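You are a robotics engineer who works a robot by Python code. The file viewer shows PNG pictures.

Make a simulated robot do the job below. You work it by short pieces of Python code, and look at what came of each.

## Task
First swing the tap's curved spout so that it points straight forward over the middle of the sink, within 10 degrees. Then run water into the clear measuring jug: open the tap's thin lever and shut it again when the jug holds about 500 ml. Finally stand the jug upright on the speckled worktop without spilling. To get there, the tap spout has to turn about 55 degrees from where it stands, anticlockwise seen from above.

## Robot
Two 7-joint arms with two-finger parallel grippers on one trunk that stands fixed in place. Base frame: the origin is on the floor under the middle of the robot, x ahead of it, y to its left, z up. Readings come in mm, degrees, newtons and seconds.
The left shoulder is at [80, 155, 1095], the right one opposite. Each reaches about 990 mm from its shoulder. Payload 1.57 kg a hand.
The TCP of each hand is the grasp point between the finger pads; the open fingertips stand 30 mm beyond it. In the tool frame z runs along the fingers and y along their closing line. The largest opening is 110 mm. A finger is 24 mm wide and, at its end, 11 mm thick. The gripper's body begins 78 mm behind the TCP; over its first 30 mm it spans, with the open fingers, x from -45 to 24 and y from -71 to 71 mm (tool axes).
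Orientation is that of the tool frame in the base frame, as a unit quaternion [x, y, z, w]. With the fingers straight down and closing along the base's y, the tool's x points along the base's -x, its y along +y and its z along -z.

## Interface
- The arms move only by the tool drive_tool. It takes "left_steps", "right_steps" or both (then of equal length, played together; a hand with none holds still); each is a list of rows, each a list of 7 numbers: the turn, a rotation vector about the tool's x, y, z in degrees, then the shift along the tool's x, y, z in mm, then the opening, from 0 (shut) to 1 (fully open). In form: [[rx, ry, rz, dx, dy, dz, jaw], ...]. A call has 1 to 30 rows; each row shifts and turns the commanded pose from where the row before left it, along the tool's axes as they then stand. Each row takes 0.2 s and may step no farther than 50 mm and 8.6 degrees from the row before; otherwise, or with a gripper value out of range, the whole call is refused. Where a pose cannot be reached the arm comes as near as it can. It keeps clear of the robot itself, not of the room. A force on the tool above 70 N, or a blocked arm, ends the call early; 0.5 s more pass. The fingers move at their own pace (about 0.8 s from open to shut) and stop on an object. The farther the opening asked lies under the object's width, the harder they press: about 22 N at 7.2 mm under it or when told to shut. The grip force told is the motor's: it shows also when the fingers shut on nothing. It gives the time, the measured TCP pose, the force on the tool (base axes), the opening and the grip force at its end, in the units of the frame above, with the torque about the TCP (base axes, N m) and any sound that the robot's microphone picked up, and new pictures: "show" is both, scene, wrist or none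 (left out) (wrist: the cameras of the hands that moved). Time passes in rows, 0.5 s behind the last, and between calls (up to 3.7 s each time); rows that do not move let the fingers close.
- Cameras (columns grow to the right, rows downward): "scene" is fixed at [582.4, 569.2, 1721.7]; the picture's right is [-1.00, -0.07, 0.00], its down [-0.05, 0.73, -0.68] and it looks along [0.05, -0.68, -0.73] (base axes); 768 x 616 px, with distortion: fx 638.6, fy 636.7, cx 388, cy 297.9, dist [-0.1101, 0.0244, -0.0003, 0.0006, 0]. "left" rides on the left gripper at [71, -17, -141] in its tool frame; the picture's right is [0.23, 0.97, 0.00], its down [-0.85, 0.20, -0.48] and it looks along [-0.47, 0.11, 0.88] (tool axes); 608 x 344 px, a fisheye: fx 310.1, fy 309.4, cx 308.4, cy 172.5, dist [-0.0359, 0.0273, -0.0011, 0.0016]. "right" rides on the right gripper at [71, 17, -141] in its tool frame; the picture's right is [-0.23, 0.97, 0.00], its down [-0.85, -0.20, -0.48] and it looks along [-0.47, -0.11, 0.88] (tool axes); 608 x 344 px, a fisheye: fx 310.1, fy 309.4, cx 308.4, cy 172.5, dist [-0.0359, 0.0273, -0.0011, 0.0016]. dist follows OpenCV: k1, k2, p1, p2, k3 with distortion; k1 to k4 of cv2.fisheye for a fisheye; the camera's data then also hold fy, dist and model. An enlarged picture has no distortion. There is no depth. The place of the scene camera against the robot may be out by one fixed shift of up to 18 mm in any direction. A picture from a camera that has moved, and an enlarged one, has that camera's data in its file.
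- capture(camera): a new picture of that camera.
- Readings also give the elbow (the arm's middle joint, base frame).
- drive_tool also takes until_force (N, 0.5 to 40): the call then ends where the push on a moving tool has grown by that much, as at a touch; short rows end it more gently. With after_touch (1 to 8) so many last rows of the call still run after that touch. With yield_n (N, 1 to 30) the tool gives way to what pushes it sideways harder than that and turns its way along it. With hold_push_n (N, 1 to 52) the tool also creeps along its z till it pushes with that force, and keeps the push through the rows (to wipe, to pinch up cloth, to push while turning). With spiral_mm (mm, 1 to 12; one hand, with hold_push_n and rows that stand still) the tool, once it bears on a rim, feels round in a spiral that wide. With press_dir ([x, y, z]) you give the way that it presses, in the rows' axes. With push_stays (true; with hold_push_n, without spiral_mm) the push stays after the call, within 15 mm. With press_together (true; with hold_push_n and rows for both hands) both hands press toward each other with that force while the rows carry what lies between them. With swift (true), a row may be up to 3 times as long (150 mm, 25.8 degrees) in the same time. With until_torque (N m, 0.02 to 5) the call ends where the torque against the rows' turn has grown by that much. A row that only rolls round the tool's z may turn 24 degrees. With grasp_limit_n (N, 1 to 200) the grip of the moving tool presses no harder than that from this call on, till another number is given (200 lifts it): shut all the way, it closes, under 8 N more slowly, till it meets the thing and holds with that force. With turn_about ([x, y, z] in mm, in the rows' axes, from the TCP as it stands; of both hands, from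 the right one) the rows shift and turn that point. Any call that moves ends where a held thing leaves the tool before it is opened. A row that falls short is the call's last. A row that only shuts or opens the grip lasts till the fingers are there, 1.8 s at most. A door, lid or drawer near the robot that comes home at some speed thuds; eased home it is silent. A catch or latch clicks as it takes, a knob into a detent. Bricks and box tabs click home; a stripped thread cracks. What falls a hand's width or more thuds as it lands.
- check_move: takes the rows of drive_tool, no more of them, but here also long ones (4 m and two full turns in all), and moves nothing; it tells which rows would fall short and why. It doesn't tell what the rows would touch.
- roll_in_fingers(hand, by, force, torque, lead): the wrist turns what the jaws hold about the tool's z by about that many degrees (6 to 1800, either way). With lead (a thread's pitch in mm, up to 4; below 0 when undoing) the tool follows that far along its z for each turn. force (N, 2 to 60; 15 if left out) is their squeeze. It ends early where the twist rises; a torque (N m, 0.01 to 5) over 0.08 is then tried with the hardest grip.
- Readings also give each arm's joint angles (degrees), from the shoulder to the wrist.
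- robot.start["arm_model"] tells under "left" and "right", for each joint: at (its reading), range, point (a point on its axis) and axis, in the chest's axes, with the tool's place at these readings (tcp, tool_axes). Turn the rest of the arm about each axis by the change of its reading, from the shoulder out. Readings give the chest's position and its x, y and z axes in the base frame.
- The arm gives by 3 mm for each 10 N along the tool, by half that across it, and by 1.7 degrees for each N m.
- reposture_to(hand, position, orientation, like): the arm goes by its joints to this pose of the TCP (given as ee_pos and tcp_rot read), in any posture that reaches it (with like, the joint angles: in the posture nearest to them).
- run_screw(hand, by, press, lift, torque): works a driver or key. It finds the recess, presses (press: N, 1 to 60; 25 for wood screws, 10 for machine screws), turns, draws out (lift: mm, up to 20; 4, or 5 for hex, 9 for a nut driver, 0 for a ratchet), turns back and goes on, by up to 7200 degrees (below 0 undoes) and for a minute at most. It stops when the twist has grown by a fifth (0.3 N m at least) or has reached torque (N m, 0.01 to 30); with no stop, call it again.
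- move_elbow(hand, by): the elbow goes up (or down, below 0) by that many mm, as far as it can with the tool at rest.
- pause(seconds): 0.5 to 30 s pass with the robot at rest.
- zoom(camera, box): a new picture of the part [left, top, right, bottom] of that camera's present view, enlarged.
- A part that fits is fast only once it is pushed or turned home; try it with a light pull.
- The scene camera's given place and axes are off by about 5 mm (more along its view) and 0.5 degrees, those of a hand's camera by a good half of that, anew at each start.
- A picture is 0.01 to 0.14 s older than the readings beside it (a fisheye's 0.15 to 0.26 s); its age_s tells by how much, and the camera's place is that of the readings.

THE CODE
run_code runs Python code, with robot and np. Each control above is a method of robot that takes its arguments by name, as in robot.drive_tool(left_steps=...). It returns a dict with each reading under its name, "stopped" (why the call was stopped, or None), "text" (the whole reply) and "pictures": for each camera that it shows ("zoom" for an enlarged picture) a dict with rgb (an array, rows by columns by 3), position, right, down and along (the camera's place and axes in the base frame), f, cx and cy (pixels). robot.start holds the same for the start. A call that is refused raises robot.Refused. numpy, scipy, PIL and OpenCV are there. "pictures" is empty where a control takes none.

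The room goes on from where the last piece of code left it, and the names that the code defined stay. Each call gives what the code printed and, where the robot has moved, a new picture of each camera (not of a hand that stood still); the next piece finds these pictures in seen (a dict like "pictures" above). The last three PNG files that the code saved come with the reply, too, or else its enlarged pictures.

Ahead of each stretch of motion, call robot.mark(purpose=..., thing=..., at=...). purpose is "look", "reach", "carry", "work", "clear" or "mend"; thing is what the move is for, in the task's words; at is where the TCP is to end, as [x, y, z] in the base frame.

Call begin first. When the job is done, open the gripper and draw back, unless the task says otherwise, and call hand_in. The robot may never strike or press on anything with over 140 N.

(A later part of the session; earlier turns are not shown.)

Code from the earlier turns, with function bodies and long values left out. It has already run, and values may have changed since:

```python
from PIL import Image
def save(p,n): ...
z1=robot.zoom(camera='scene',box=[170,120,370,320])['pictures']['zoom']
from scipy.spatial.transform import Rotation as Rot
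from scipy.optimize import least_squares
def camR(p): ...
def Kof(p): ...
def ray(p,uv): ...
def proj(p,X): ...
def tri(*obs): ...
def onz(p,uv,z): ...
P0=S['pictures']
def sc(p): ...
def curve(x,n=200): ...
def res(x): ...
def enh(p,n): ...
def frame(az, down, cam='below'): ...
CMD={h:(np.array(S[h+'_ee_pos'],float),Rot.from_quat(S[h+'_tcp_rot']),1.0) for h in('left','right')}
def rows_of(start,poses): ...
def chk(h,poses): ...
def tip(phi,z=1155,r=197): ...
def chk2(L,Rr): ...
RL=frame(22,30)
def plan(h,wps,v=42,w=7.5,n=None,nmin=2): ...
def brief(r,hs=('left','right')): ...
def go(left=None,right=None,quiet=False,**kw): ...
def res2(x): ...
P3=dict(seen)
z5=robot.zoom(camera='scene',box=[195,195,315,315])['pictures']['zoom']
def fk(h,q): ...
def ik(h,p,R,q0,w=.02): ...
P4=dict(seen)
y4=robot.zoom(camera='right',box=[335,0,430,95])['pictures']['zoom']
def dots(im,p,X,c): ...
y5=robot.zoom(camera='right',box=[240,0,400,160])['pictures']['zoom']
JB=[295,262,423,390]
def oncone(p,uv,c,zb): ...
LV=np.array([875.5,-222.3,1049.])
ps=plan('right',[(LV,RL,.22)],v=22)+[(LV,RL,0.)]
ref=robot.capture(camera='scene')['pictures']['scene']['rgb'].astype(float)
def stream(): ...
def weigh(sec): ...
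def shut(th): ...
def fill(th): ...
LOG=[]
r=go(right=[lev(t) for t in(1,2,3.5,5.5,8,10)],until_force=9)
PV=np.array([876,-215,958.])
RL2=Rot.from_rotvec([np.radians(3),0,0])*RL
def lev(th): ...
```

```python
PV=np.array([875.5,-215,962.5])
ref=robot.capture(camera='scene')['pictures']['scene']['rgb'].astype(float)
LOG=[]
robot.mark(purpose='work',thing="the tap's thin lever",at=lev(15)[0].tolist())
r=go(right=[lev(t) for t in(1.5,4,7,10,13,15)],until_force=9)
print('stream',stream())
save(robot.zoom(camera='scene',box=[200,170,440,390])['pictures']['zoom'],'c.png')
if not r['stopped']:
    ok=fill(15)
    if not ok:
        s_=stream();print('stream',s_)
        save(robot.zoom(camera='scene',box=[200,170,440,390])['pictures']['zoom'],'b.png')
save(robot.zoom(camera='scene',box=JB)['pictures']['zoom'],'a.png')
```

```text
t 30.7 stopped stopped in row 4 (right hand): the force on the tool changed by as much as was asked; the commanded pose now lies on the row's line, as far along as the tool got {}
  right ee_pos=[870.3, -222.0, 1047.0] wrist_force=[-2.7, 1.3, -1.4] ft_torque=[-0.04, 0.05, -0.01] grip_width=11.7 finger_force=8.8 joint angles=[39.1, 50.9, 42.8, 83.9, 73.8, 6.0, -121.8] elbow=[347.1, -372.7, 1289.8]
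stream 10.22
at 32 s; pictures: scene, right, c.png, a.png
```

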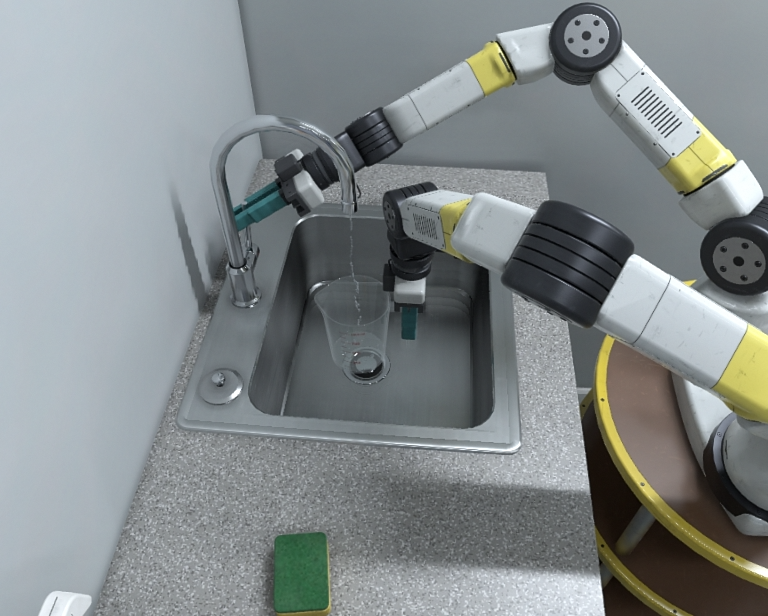

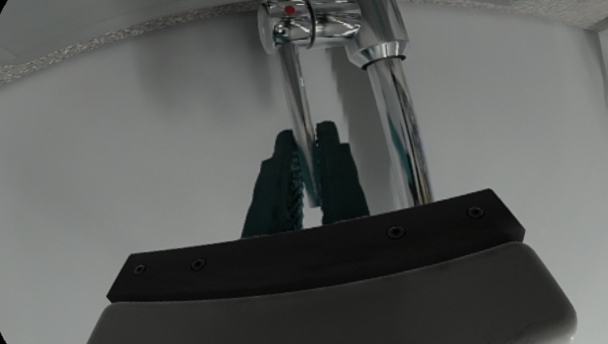

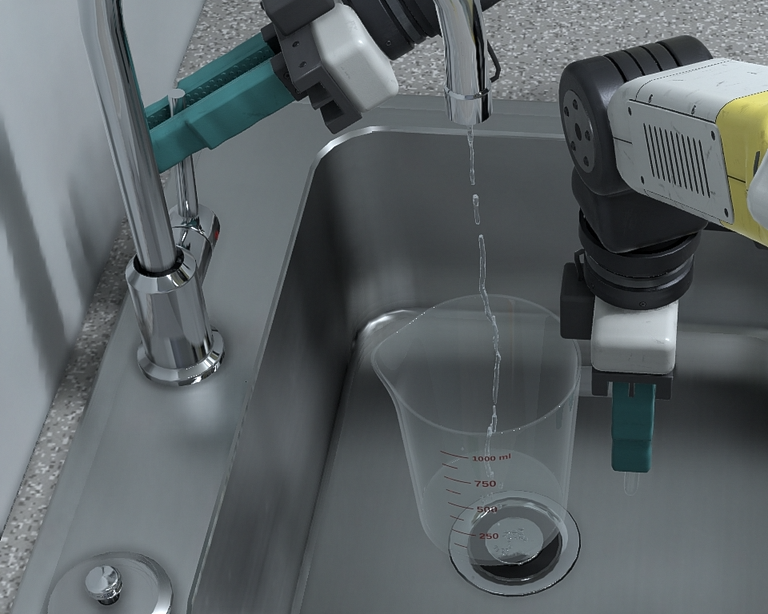

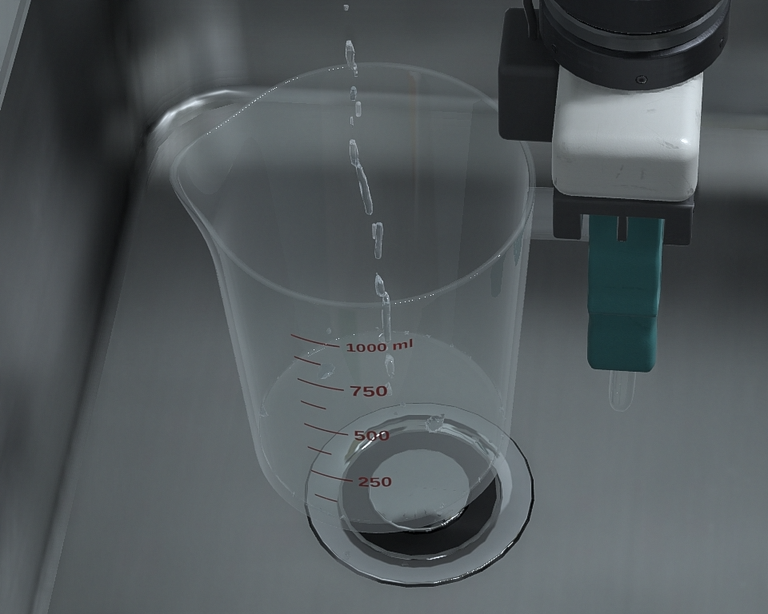

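```python
def ang(r):
    v=np.array(r['right_ee_pos'])-PV;return float(np.degrees(np.arctan2(-v[0],v[2])))
def shut(th):
    robot.mark(purpose='work',thing="the tap's thin lever",at=LV.tolist())
    return go(right=[lev(th*u-3*(1-u)) for u in(.78,.52,.27,.09,0)])
LOG=[]
t,ml=weigh(.6)
th=5
if ml<120:
    robot.mark(purpose='work',thing="the tap's thin lever",at=lev(11)[0].tolist())
    r=go(right=[lev(t) for t in(5,7,9,11)],until_force=22,grasp_limit_n=20);th=ang(r);print('angle',th)
LOG=[];done=False
save(robot.zoom(camera='scene',box=[200,170,440,390])['pictures']['zoom'],'c.png')
for i in range(80):
    t,ml=weigh(.7)
    if ml>540: break
    if len(LOG)<2: continue
    A=np.array(LOG[-16:]);k,b=np.polyfit(A[:,0],A[:,1],1)
    if i>=7 and ml<50: print('no weight gain');break
    if k>3:
        left=(500-(k*t+b))/k-.8
        if left<1.3:
            if left>.4: weigh(max(.5,left-.15))
            print('flow',k,'left',left);break
r=shut(th)
print('stream',stream())
weigh(1.5);print('stream',stream())
save(robot.zoom(camera='scene',box=[200,170,440,390])['pictures']['zoom'],'b.png')
j1=robot.zoom(camera='scene',box=JB)['pictures']['zoom'];save(j1,'a.png')
```

```text
37.2 50 [-0.02, 0.16, -0.01] 21.9 [-2.3, 1.39, -3.18]
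t 38.7 stopped None {}
  right ee_pos=[861.2, -222.0, 1045.9] wrist_force=[3.4, 2.9, -4.7] ft_torque=[0.38, 0.09, 0.0] grip_width=11.7 finger_force=21.7 joint angles=[53.9, 68.4, 73.0, 89.0, 57.9, -11.3, -132.0] elbow=[326.7, -450.9, 1181.4]
angle 9.729485359824483
39.6 74 [-0.04, 0.19, 0.0] 21.9 [1.18, 1.66, -7.4]
40.3 89 [-0.04, 0.24, 0.03] 21.9 [0.34, 1.76, -8.86]
41.1 50 [0.0, 0.2, 0.0] 21.9 [-0.44, 1.15, -9.82]
41.8 95 [-0.01, 0.22, -0.01] 21.9 [-0.58, 1.05, -10.05]
42.5 85 [-0.02, 0.19, 0.0] 21.9 [-0.91, 0.77, -10.14]
43.2 118 [0.02, 0.21, 0.02] 21.9 [-0.45, 0.44, -10.15]
43.9 135 [0.02, 0.24, -0.02] 21.9 [-0.18, 0.22, -9.28]
44.6 171 [-0.03, 0.25, -0.01] 21.9 [-0.33, -0.08, -8.91]
45.3 120 [0.03, 0.25, -0.02] 21.9 [-0.09, -0.2, -8.68]
46.0 167 [-0.01, 0.28, 0.01] 22.2 [-0.34, 0.19, -8.6]
46.7 159 [0.02, 0.3, 0.0] 22.2 [-0.4, 0.33, -7.66]
47.4 178 [0.02, 0.29, 0.01] 22.2 [-0.7, -0.01, -7.01]
48.1 188 [0.01, 0.3, 0.0] 22.2 [-0.52, 0.18, -6.3]
48.8 214 [-0.01, 0.31, 0.03] 22.2 [-0.32, -0.18, -6.3]
49.5 222 [-0.02, 0.34, -0.03] 22.2 [-0.54, -0.37, -5.22]
50.2 231 [0.04, 0.32, 0.01] 22.2 [-0.85, 0.1, -4.85]
50.9 235 [0.0, 0.37, 0.02] 22.2 [-0.78, 0.12, -4.51]
51.6 227 [0.02, 0.35, 0.01] 22.2 [-0.9, 0.49, -4.09]
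52.3 267 [-0.02, 0.34, -0.03] 22.2 [-1.08, 0.09, -3.8]
53.0 272 [0.02, 0.37, 0.02] 22.2 [-0.92, -0.14, -3.07]
53.7 259 [0.0, 0.39, 0.03] 22.2 [-0.66, -0.12, -3.08]
54.4 270 [0.02, 0.38, 0.01] 22.2 [-0.74, 0.19, -2.15]
55.1 309 [-0.02, 0.39, 0.02] 22.2 [-0.8, -0.42, -1.87]
55.8 309 [0.02, 0.41, 0.01] 22.2 [-0.99, -0.17, -1.29]
56.5 311 [-0.03, 0.44, -0.02] 22.2 [-0.8, 0.05, -1.04]
57.2 336 [0.02, 0.41, -0.02] 22.2 [-1.37, -0.55, -0.76]
57.9 319 [-0.02, 0.46, -0.04] 22.2 [-1.34, 0.18, -0.54]
58.6 380 [0.03, 0.44, 0.0] 21.9 [-1.56, -0.41, -0.24]
59.3 340 [0.0, 0.46, 0.04] 21.9 [-1.48, -0.08, -0.32]
60.0 356 [0.01, 0.49, 0.05] 21.9 [-1.2, -0.12, -0.24]
60.7 391 [-0.02, 0.51, -0.01] 21.9 [-1.24, 0.14, 0.0]
61.4 376 [0.02, 0.49, 0.0] 21.9 [-1.33, -0.21, 0.03]
62.1 360 [-0.02, 0.49, 0.01] 21.9 [-1.41, 0.12, 0.1]
62.8 426 [-0.02, 0.52, -0.01] 21.9 [-1.46, -0.01, 0.16]
63.5 414 [0.0, 0.52, 0.01] 21.9 [-1.6, 0.22, -0.14]
64.2 457 [0.0, 0.58, 0.01] 22.0 [-1.86, 0.07, 0.06]
64.9 452 [-0.03, 0.53, 0.01] 22.0 [-1.27, -0.01, 0.07]
65.6 487 [-0.04, 0.59, -0.03] 22.0 [-1.3, 0.01, 0.14]
66.3 469 [0.01, 0.55, -0.04] 22.0 [-1.55, 0.03, -0.03]
66.8 482 [0.01, 0.63, -0.01] 22.0 [-1.81, 0.14, 0.08]
flow 16.51119163261634 left 0.47607003891051525
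t 68.3 stopped None {}
  right ee_pos=[874.6, -221.6, 1051.0] wrist_force=[-13.2, -0.4, -0.7] ft_torque=[-0.05, -0.25, 0.05] grip_width=11.6 finger_force=22.0 joint angles=[21.0, 44.6, 14.0, 77.5, 62.9, 20.2, -93.4] elbow=[365.4, -297.8, 1327.1]
stream 6.36
69.8 522 [0.0, 0.58, 0.04] 22.0 [-14.5, -1.37, -0.77]
stream 5.88
at 70 s; pictures: scene, right, c.png, b.png, a.png
```

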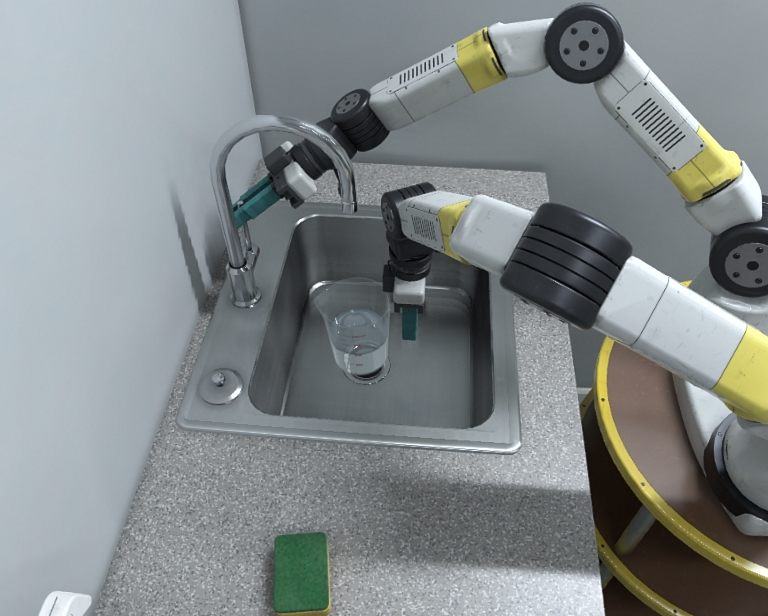

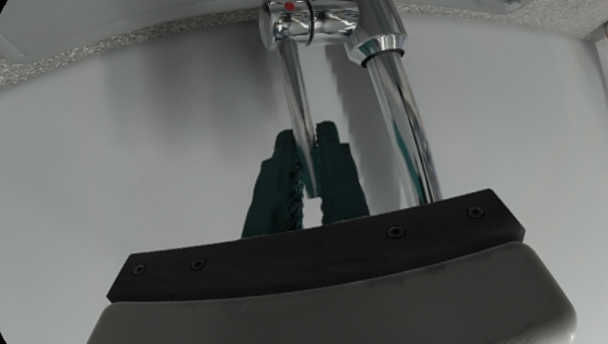

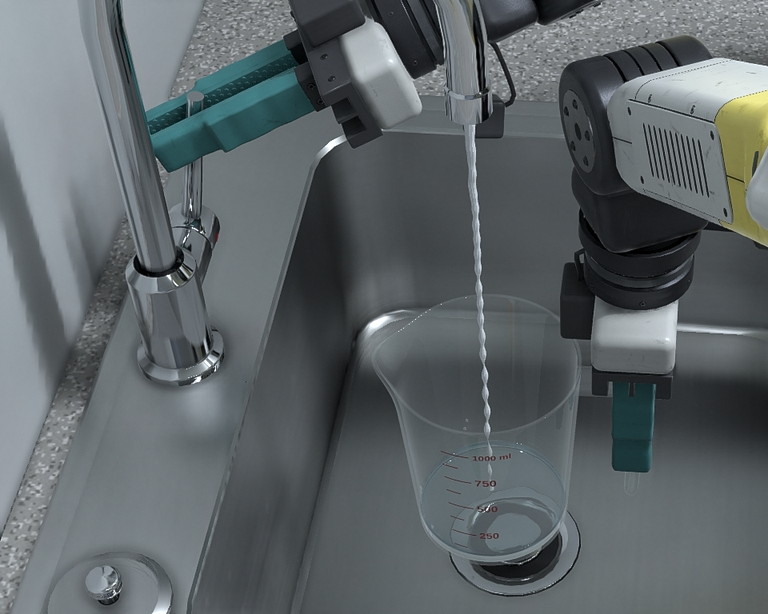

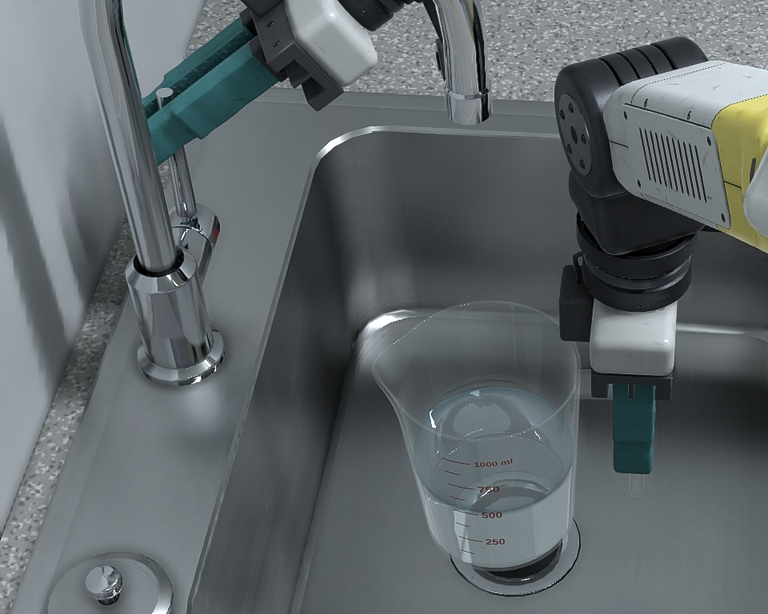

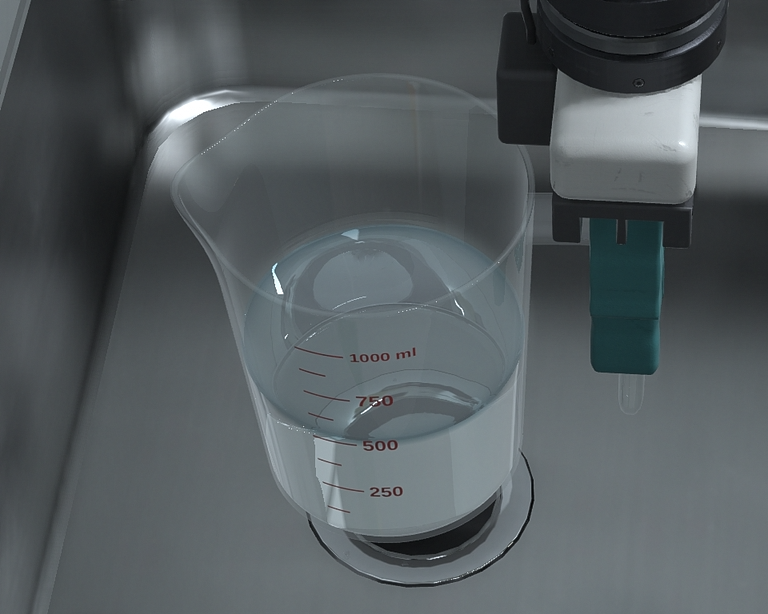

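```python
pc,Rc,_=CMD['right'];pm=np.array([876.5,-221.8,1050.])
end=np.array([745,-305,1175.])
robot.mark(purpose='clear',thing="the tap's thin lever",at=end.tolist())
old=CMD['right'];CMD['right']=(pc,Rc,.33)
q=plan('right',[(pc-Rc.apply([0,0,65]),Rc,.36),(end,frame(20,40),.5)],v=36);CMD['right']=old
r=go(right=[(pc,Rc,.33)]+q);brief(r,['left'])
z7=robot.zoom(camera='scene',box=[195,195,315,315])['pictures']['zoom']
Image.fromarray(np.hstack([z5['rgb'][:,150:500],z7['rgb'][:,150:500]])).save('a.png')
save(robot.zoom(camera='scene',box=[200,170,440,390])['pictures']['zoom'],'b.png')
print('counter corner',tri((P0['right'],(147,55.5)),(sc(P3['scene']),(546,172))))
print('back corner',tri((P0['left'],(40,186)),(sc(z1),(356,125)),(P4['right'],(185,68))))
print('front edge',[onz(sc(P3['scene']),u,908) for u in[(546,172),(580,400),(603,610)]])
print('sponge',[onz(sc(P3['scene']),u,935) for u in[(276,536),(325,533),(329,607)]])
```

```text
t 73.3 stopped None {}
  right ee_pos=[744.3, -303.5, 1176.9] wrist_force=[-0.4, 1.1, 0.3] ft_torque=[-0.03, 0.0, -0.02] grip_width=53.3 finger_force=0.1 joint angles=[19.6, 20.3, 0.2, 90.1, 44.0, 34.3, -73.0] elbow=[239.3, -269.8, 1434.6]
t 73.3 stopped None {}
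  left ee_pos=[593.9, -160.0, 874.0] wrist_force=[0.1, 0.1, -6.7] ft_torque=[0.01, 0.58, 0.0] grip_width=22.0 finger_force=22.2 joint angles=[-8.6, 59.9, 38.1, 84.1, 132.1, -59.6, -116.6] elbow=[423.1, 108.3, 1276.0]
counter corner (array([ 325.62, -561.93,  923.04]), [3.2, 3.2])
back corner (array([ 935.94, -568.37,  920.27]), [6.6, 4.7, 3.3])
front edge [array([ 317.93, -581.98,  908.  ]), array([322.26,   9.13, 908.  ]), array([329.53, 320.98, 908.  ])]
sponge [array([738.85, 264.97, 935.  ]), array([677.65, 255.67, 935.  ]), array([660.7, 346.3, 935. ])]
at 73 s; pictures: scene, right, a.png, b.png
```

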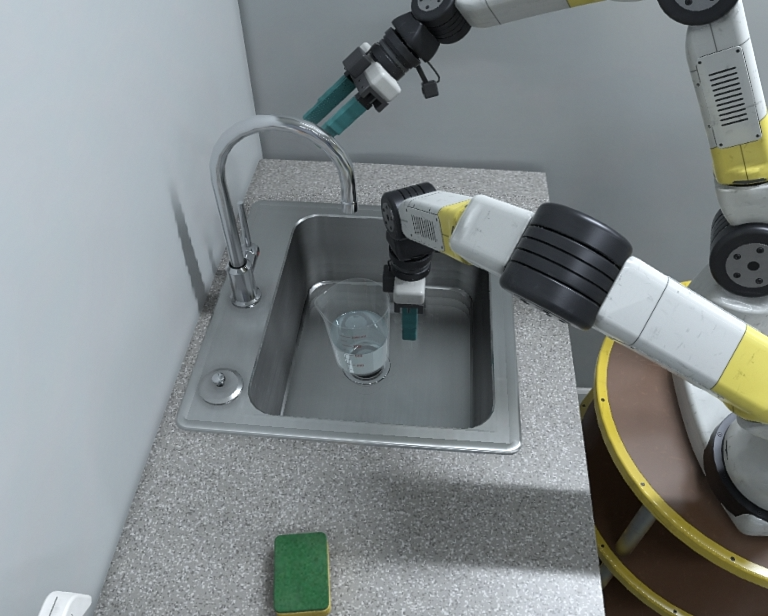

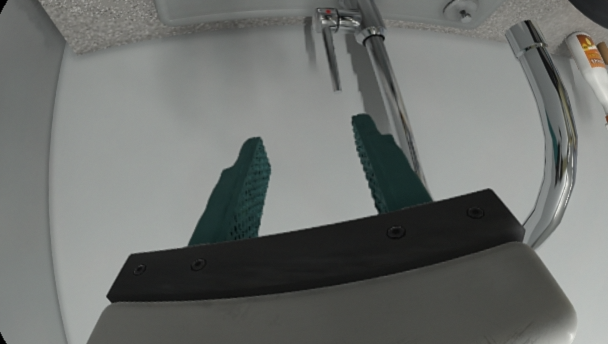

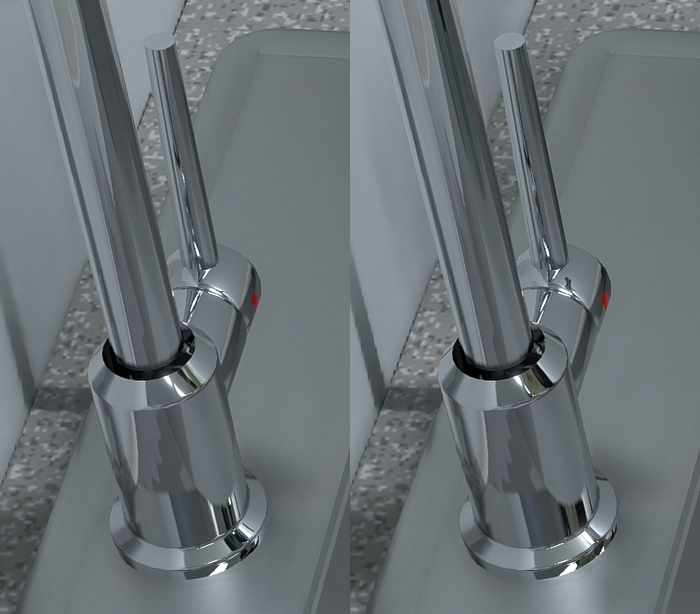

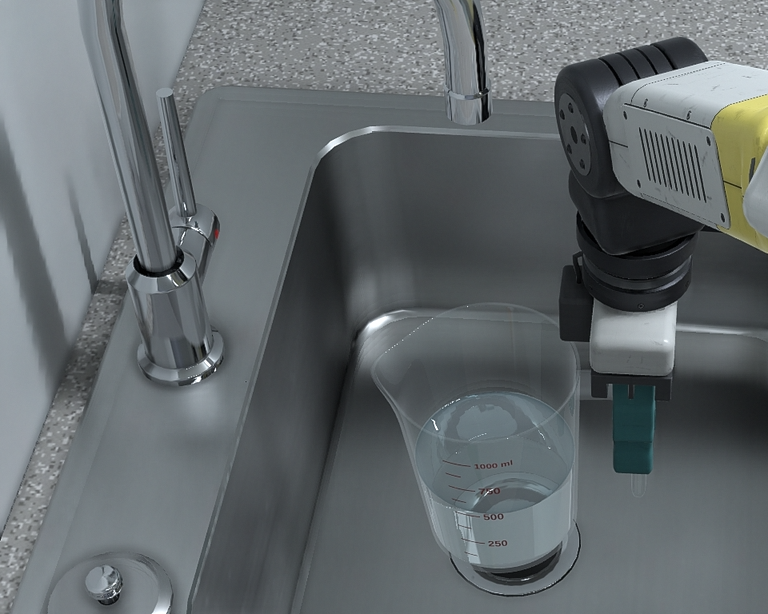

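```python
RP=frame(22,85);PL=np.array([455,188,1040.])
p1=plan('left',[([580,-140,945],frame(2,87),0.),([545,-70,1045],frame(6,86),0.),([495,80,1062],frame(15,85),0.),(PL,RP,0.)],v=32)
c=robot.check_move(left_steps=rows_of(CMD['left'],p1+[(PL-[0,0,45],RP,0.)]));print(len(p1),c['text'])
if 'every row' in c['text']:
    robot.mark(purpose='carry',thing='the clear measuring jug',at=[455,188,1008])
    r=go(left=p1)
    save(robot.zoom(camera='scene',box=[330,380,570,600])['pictures']['zoom'],'b.png')
    if not r['stopped']:
        r=go(left=[(PL-[0,0,d],RP,0.) for d in(5,10,15,19,23,26,29,32,35,38,41,44,47)],until_force=5)
    save(robot.zoom(camera='scene',box=[330,380,570,600])['pictures']['zoom'],'a.png')
```

```text
18 every row is in reach
t 77.4 stopped None {}
  left ee_pos=[451.1, 188.6, 1042.9] wrist_force=[-0.3, 0.0, -6.6] ft_torque=[-0.22, 0.56, -0.01] grip_width=22.0 finger_force=21.3 joint angles=[44.8, 4.4, 47.7, 127.5, 159.9, -47.3, -142.3] elbow=[140.9, 235.4, 1475.0]
t 79.8 stopped stopped in row 9 (left hand): the force on the tool changed by as much as was asked; the commanded pose now lies on the row's line, as far along as the tool got {}
  left ee_pos=[451.7, 189.6, 1013.9] wrist_force=[0.2, -0.4, -6.7] ft_torque=[-0.22, 0.51, -0.03] grip_width=22.0 finger_force=21.8 joint angles=[42.4, 7.5, 45.2, 130.4, 154.7, -42.2, -137.6] elbow=[154.8, 247.5, 1470.1]
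at 80 s; pictures: scene, left, b.png, a.png
```

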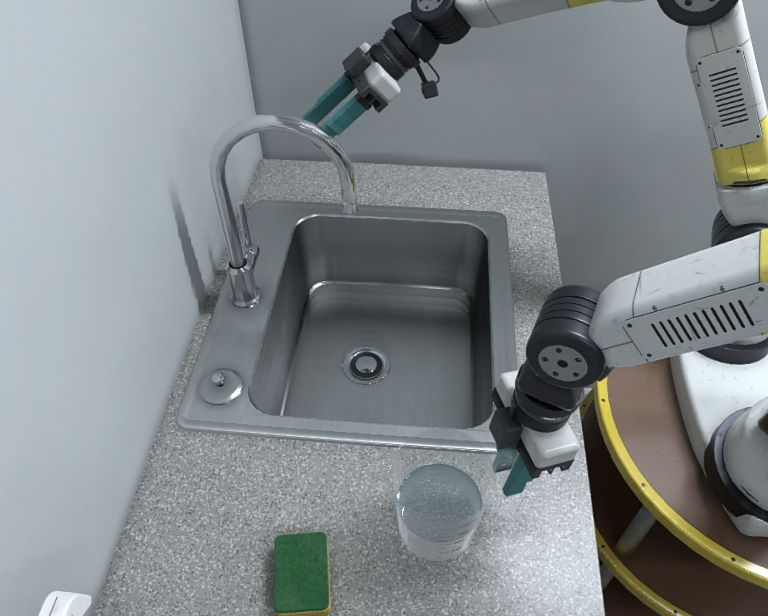

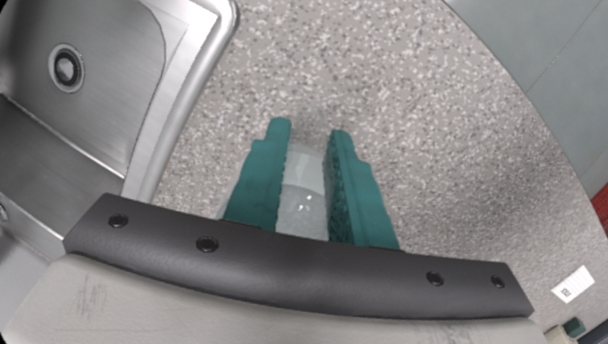

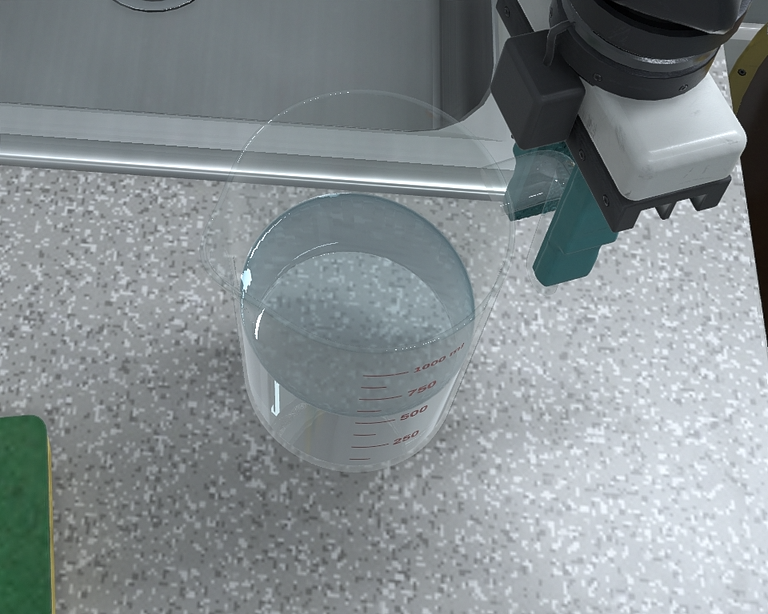

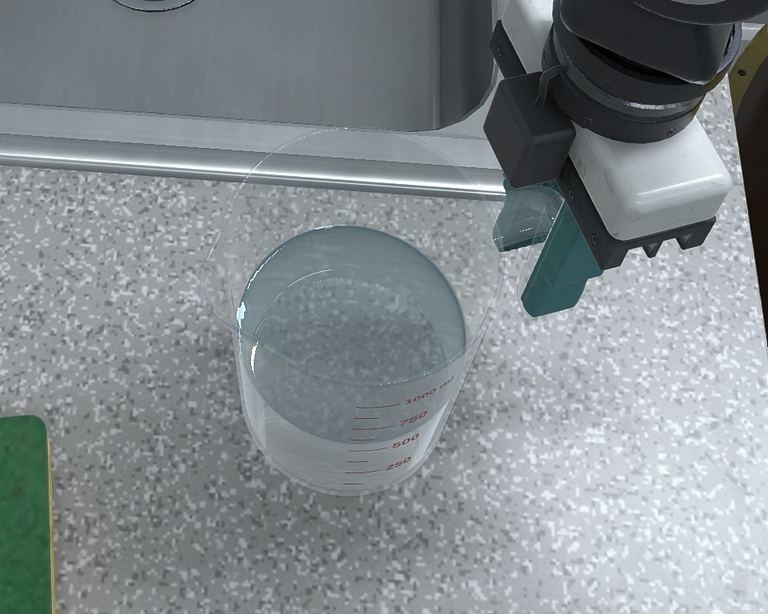

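```python
pc,Rc,_=CMD['left']
robot.mark(purpose='carry',thing='the clear measuring jug',at=(pc-[0,0,4.5]).tolist())
r=go(left=[(pc-[0,0,d],Rc,0.) for d in(2,3.5,4.5)])
save(robot.zoom(camera='scene',box=[330,380,570,600])['pictures']['zoom'],'a.png')
```

```text
t 80.6 stopped None {}
  left ee_pos=[451.5, 189.6, 1013.5] wrist_force=[-2.0, 0.8, 6.6] ft_torque=[-0.03, 0.11, 0.0] grip_width=21.9 finger_force=22.2 joint angles=[42.1, 7.5, 45.1, 130.6, 154.1, -41.8, -136.8] elbow=[154.8, 247.5, 1470.1]
at 81 s; pictures: scene, a.png
```

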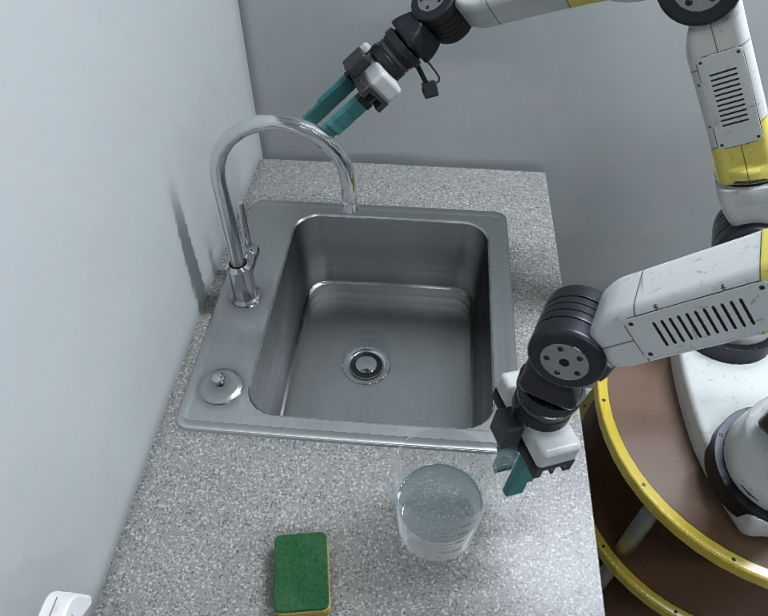

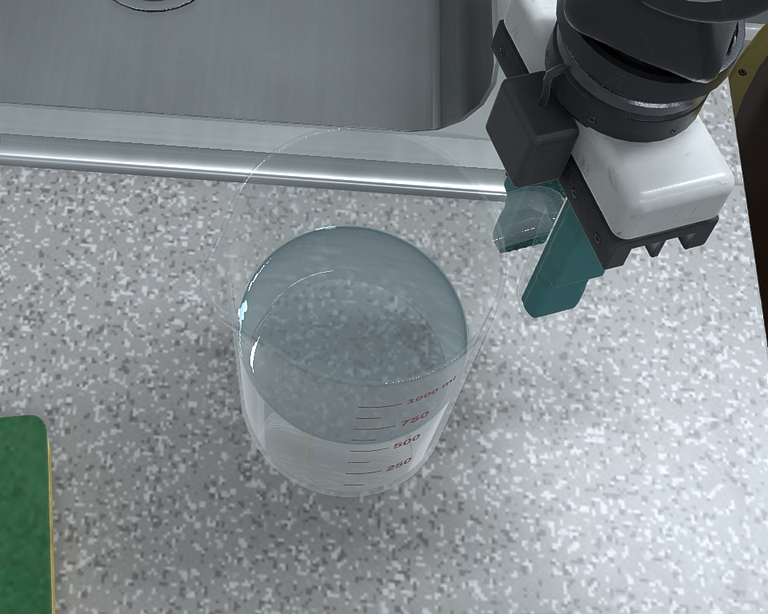

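```python
pc,Rc,_=CMD['left'];end=np.array([425,178,1180.])
old=CMD['left'];CMD['left']=(pc,Rc,.55)
q=[(pc,Rc,.55)]+plan('left',[(pc-Rc.apply([-6,0,85]),Rc,.7),(end,Rc,1.)],v=36);CMD['left']=old
c=robot.check_move(left_steps=rows_of(CMD['left'],q));print(c['text'])
if 'every row' in c['text']:
    robot.mark(purpose='clear',thing='the clear measuring jug',at=end.tolist())
    r=go(left=q)
j2=robot.zoom(camera='scene',box=[370,440,510,570])['pictures']['zoom'];save(j2,'a.png')
z8=robot.zoom(camera='scene',box=[190,100,400,320])['pictures']['zoom'];save(z8,'b.png')
```

```text
every row is in reach
t 86.5 stopped None {}
  left ee_pos=[425.2, 174.4, 1180.3] wrist_force=[0.4, 0.9, -0.5] ft_torque=[-0.03, 0.02, -0.02] grip_width=110.0 finger_force=0.0 joint angles=[83.4, 31.8, 118.2, 115.9, 140.6, -85.6, -113.6] elbow=[138.4, 391.1, 1403.9]
at 87 s; pictures: scene, left, a.png, b.png
```

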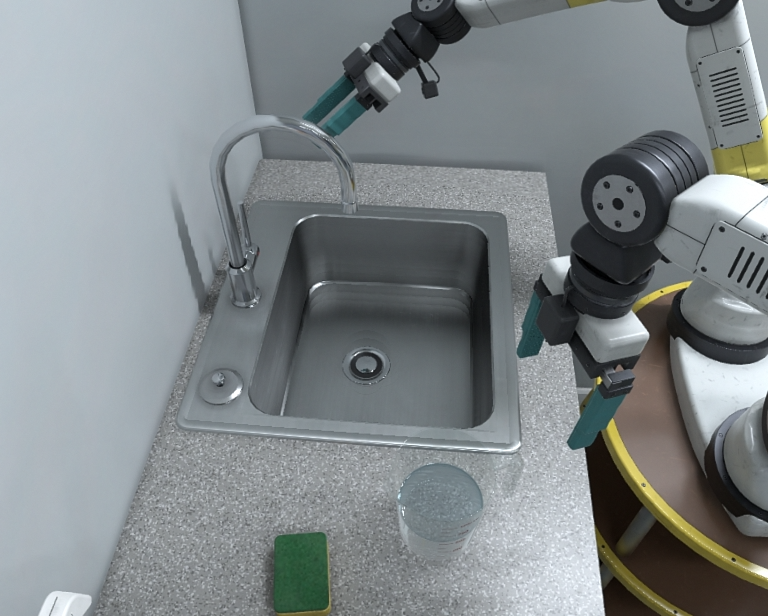

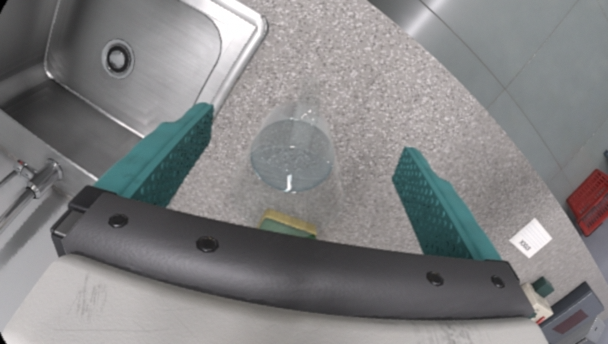

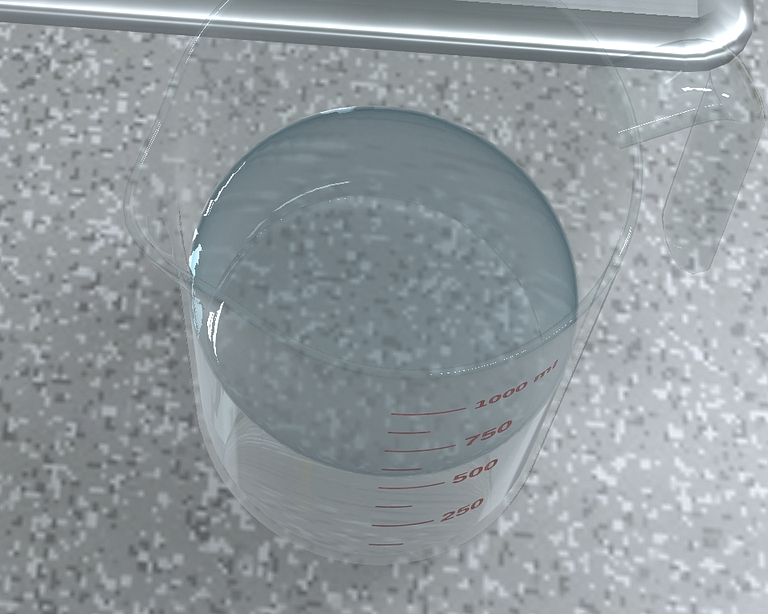

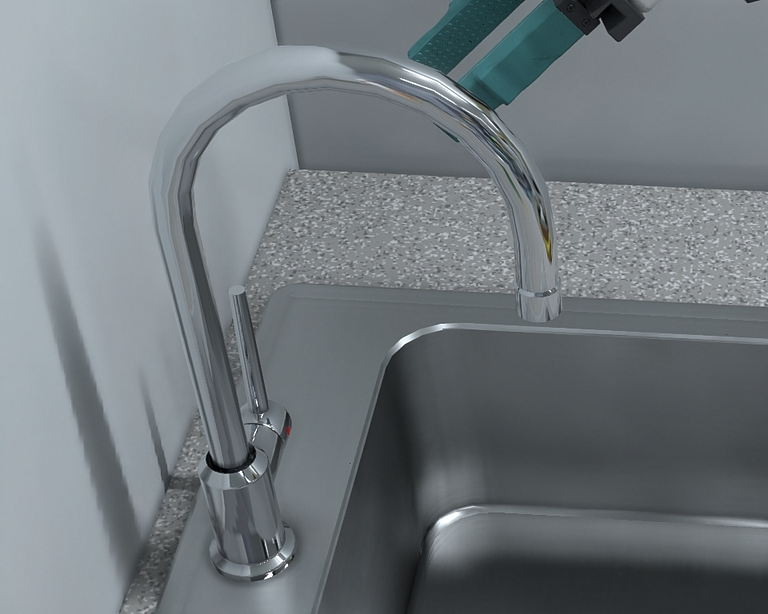

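```python
y6=robot.zoom(camera='left',box=[230,90,350,210])['pictures']['zoom'];save(y6,'a.png')
wat=[(sc(j2),u) for u in[(370,106),(270,135),(205,215),(192,290),(240,410),(320,462),(400,475),(500,443),(578,300),(550,205),(470,128)]]+[(seen['left'],u) for u in[(250,155),(290,192),(332,160),(291,119.5)]]
f=least_squares(lambda x:[np.linalg.norm(onz(p,u,x[2])[:2]-x[:2])-x[3] for p,u in wat],[537,222,980,52]);print('water',f.x,np.abs(f.fun).max())
rm=[(sc(j2),u) for u in[(380,375),(470,368),(575,320),(628,240),(640,170),(615,70),(210,15),(300,352)]]
g=least_squares(lambda x:[np.linalg.norm(onz(p,u,x[0])[:2]-f.x[:2])-x[1] for p,u in rm],[1058,59]);print('rim',g.x,'water below rim',g.x[0]-f.x[2],'500 mark below rim',922-844.3,'625 mark',922-858.3)
A=np.array(LOG[:-1]);k,b=np.polyfit(A[:,0],A[:,1],1);print('by flow',k*67.5+b)
```

```text
water [535.51 220.47 977.06  52.62] 1.3016465591860111
rim [1053.25   59.91] water below rim 76.18996612367755 500 mark below rim 77.70000000000005 625 mark 63.700000000000045
by flow 491.5131132375159
at 87 s; pictures: a.png
```

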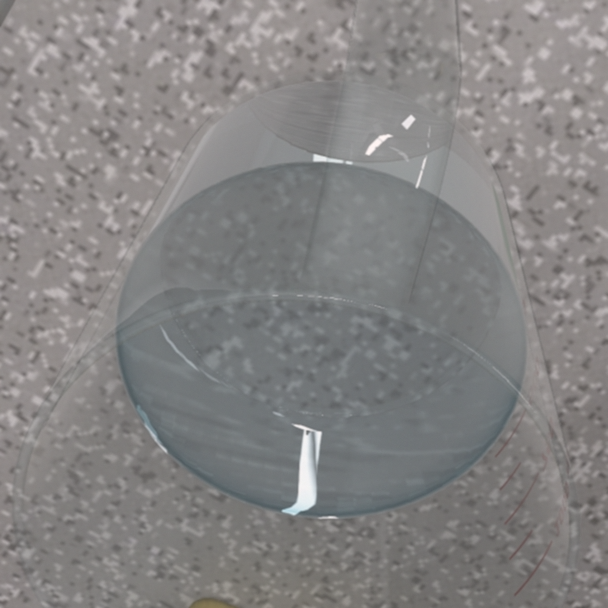

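Request:
hand_in()

```text
Handed in.
```

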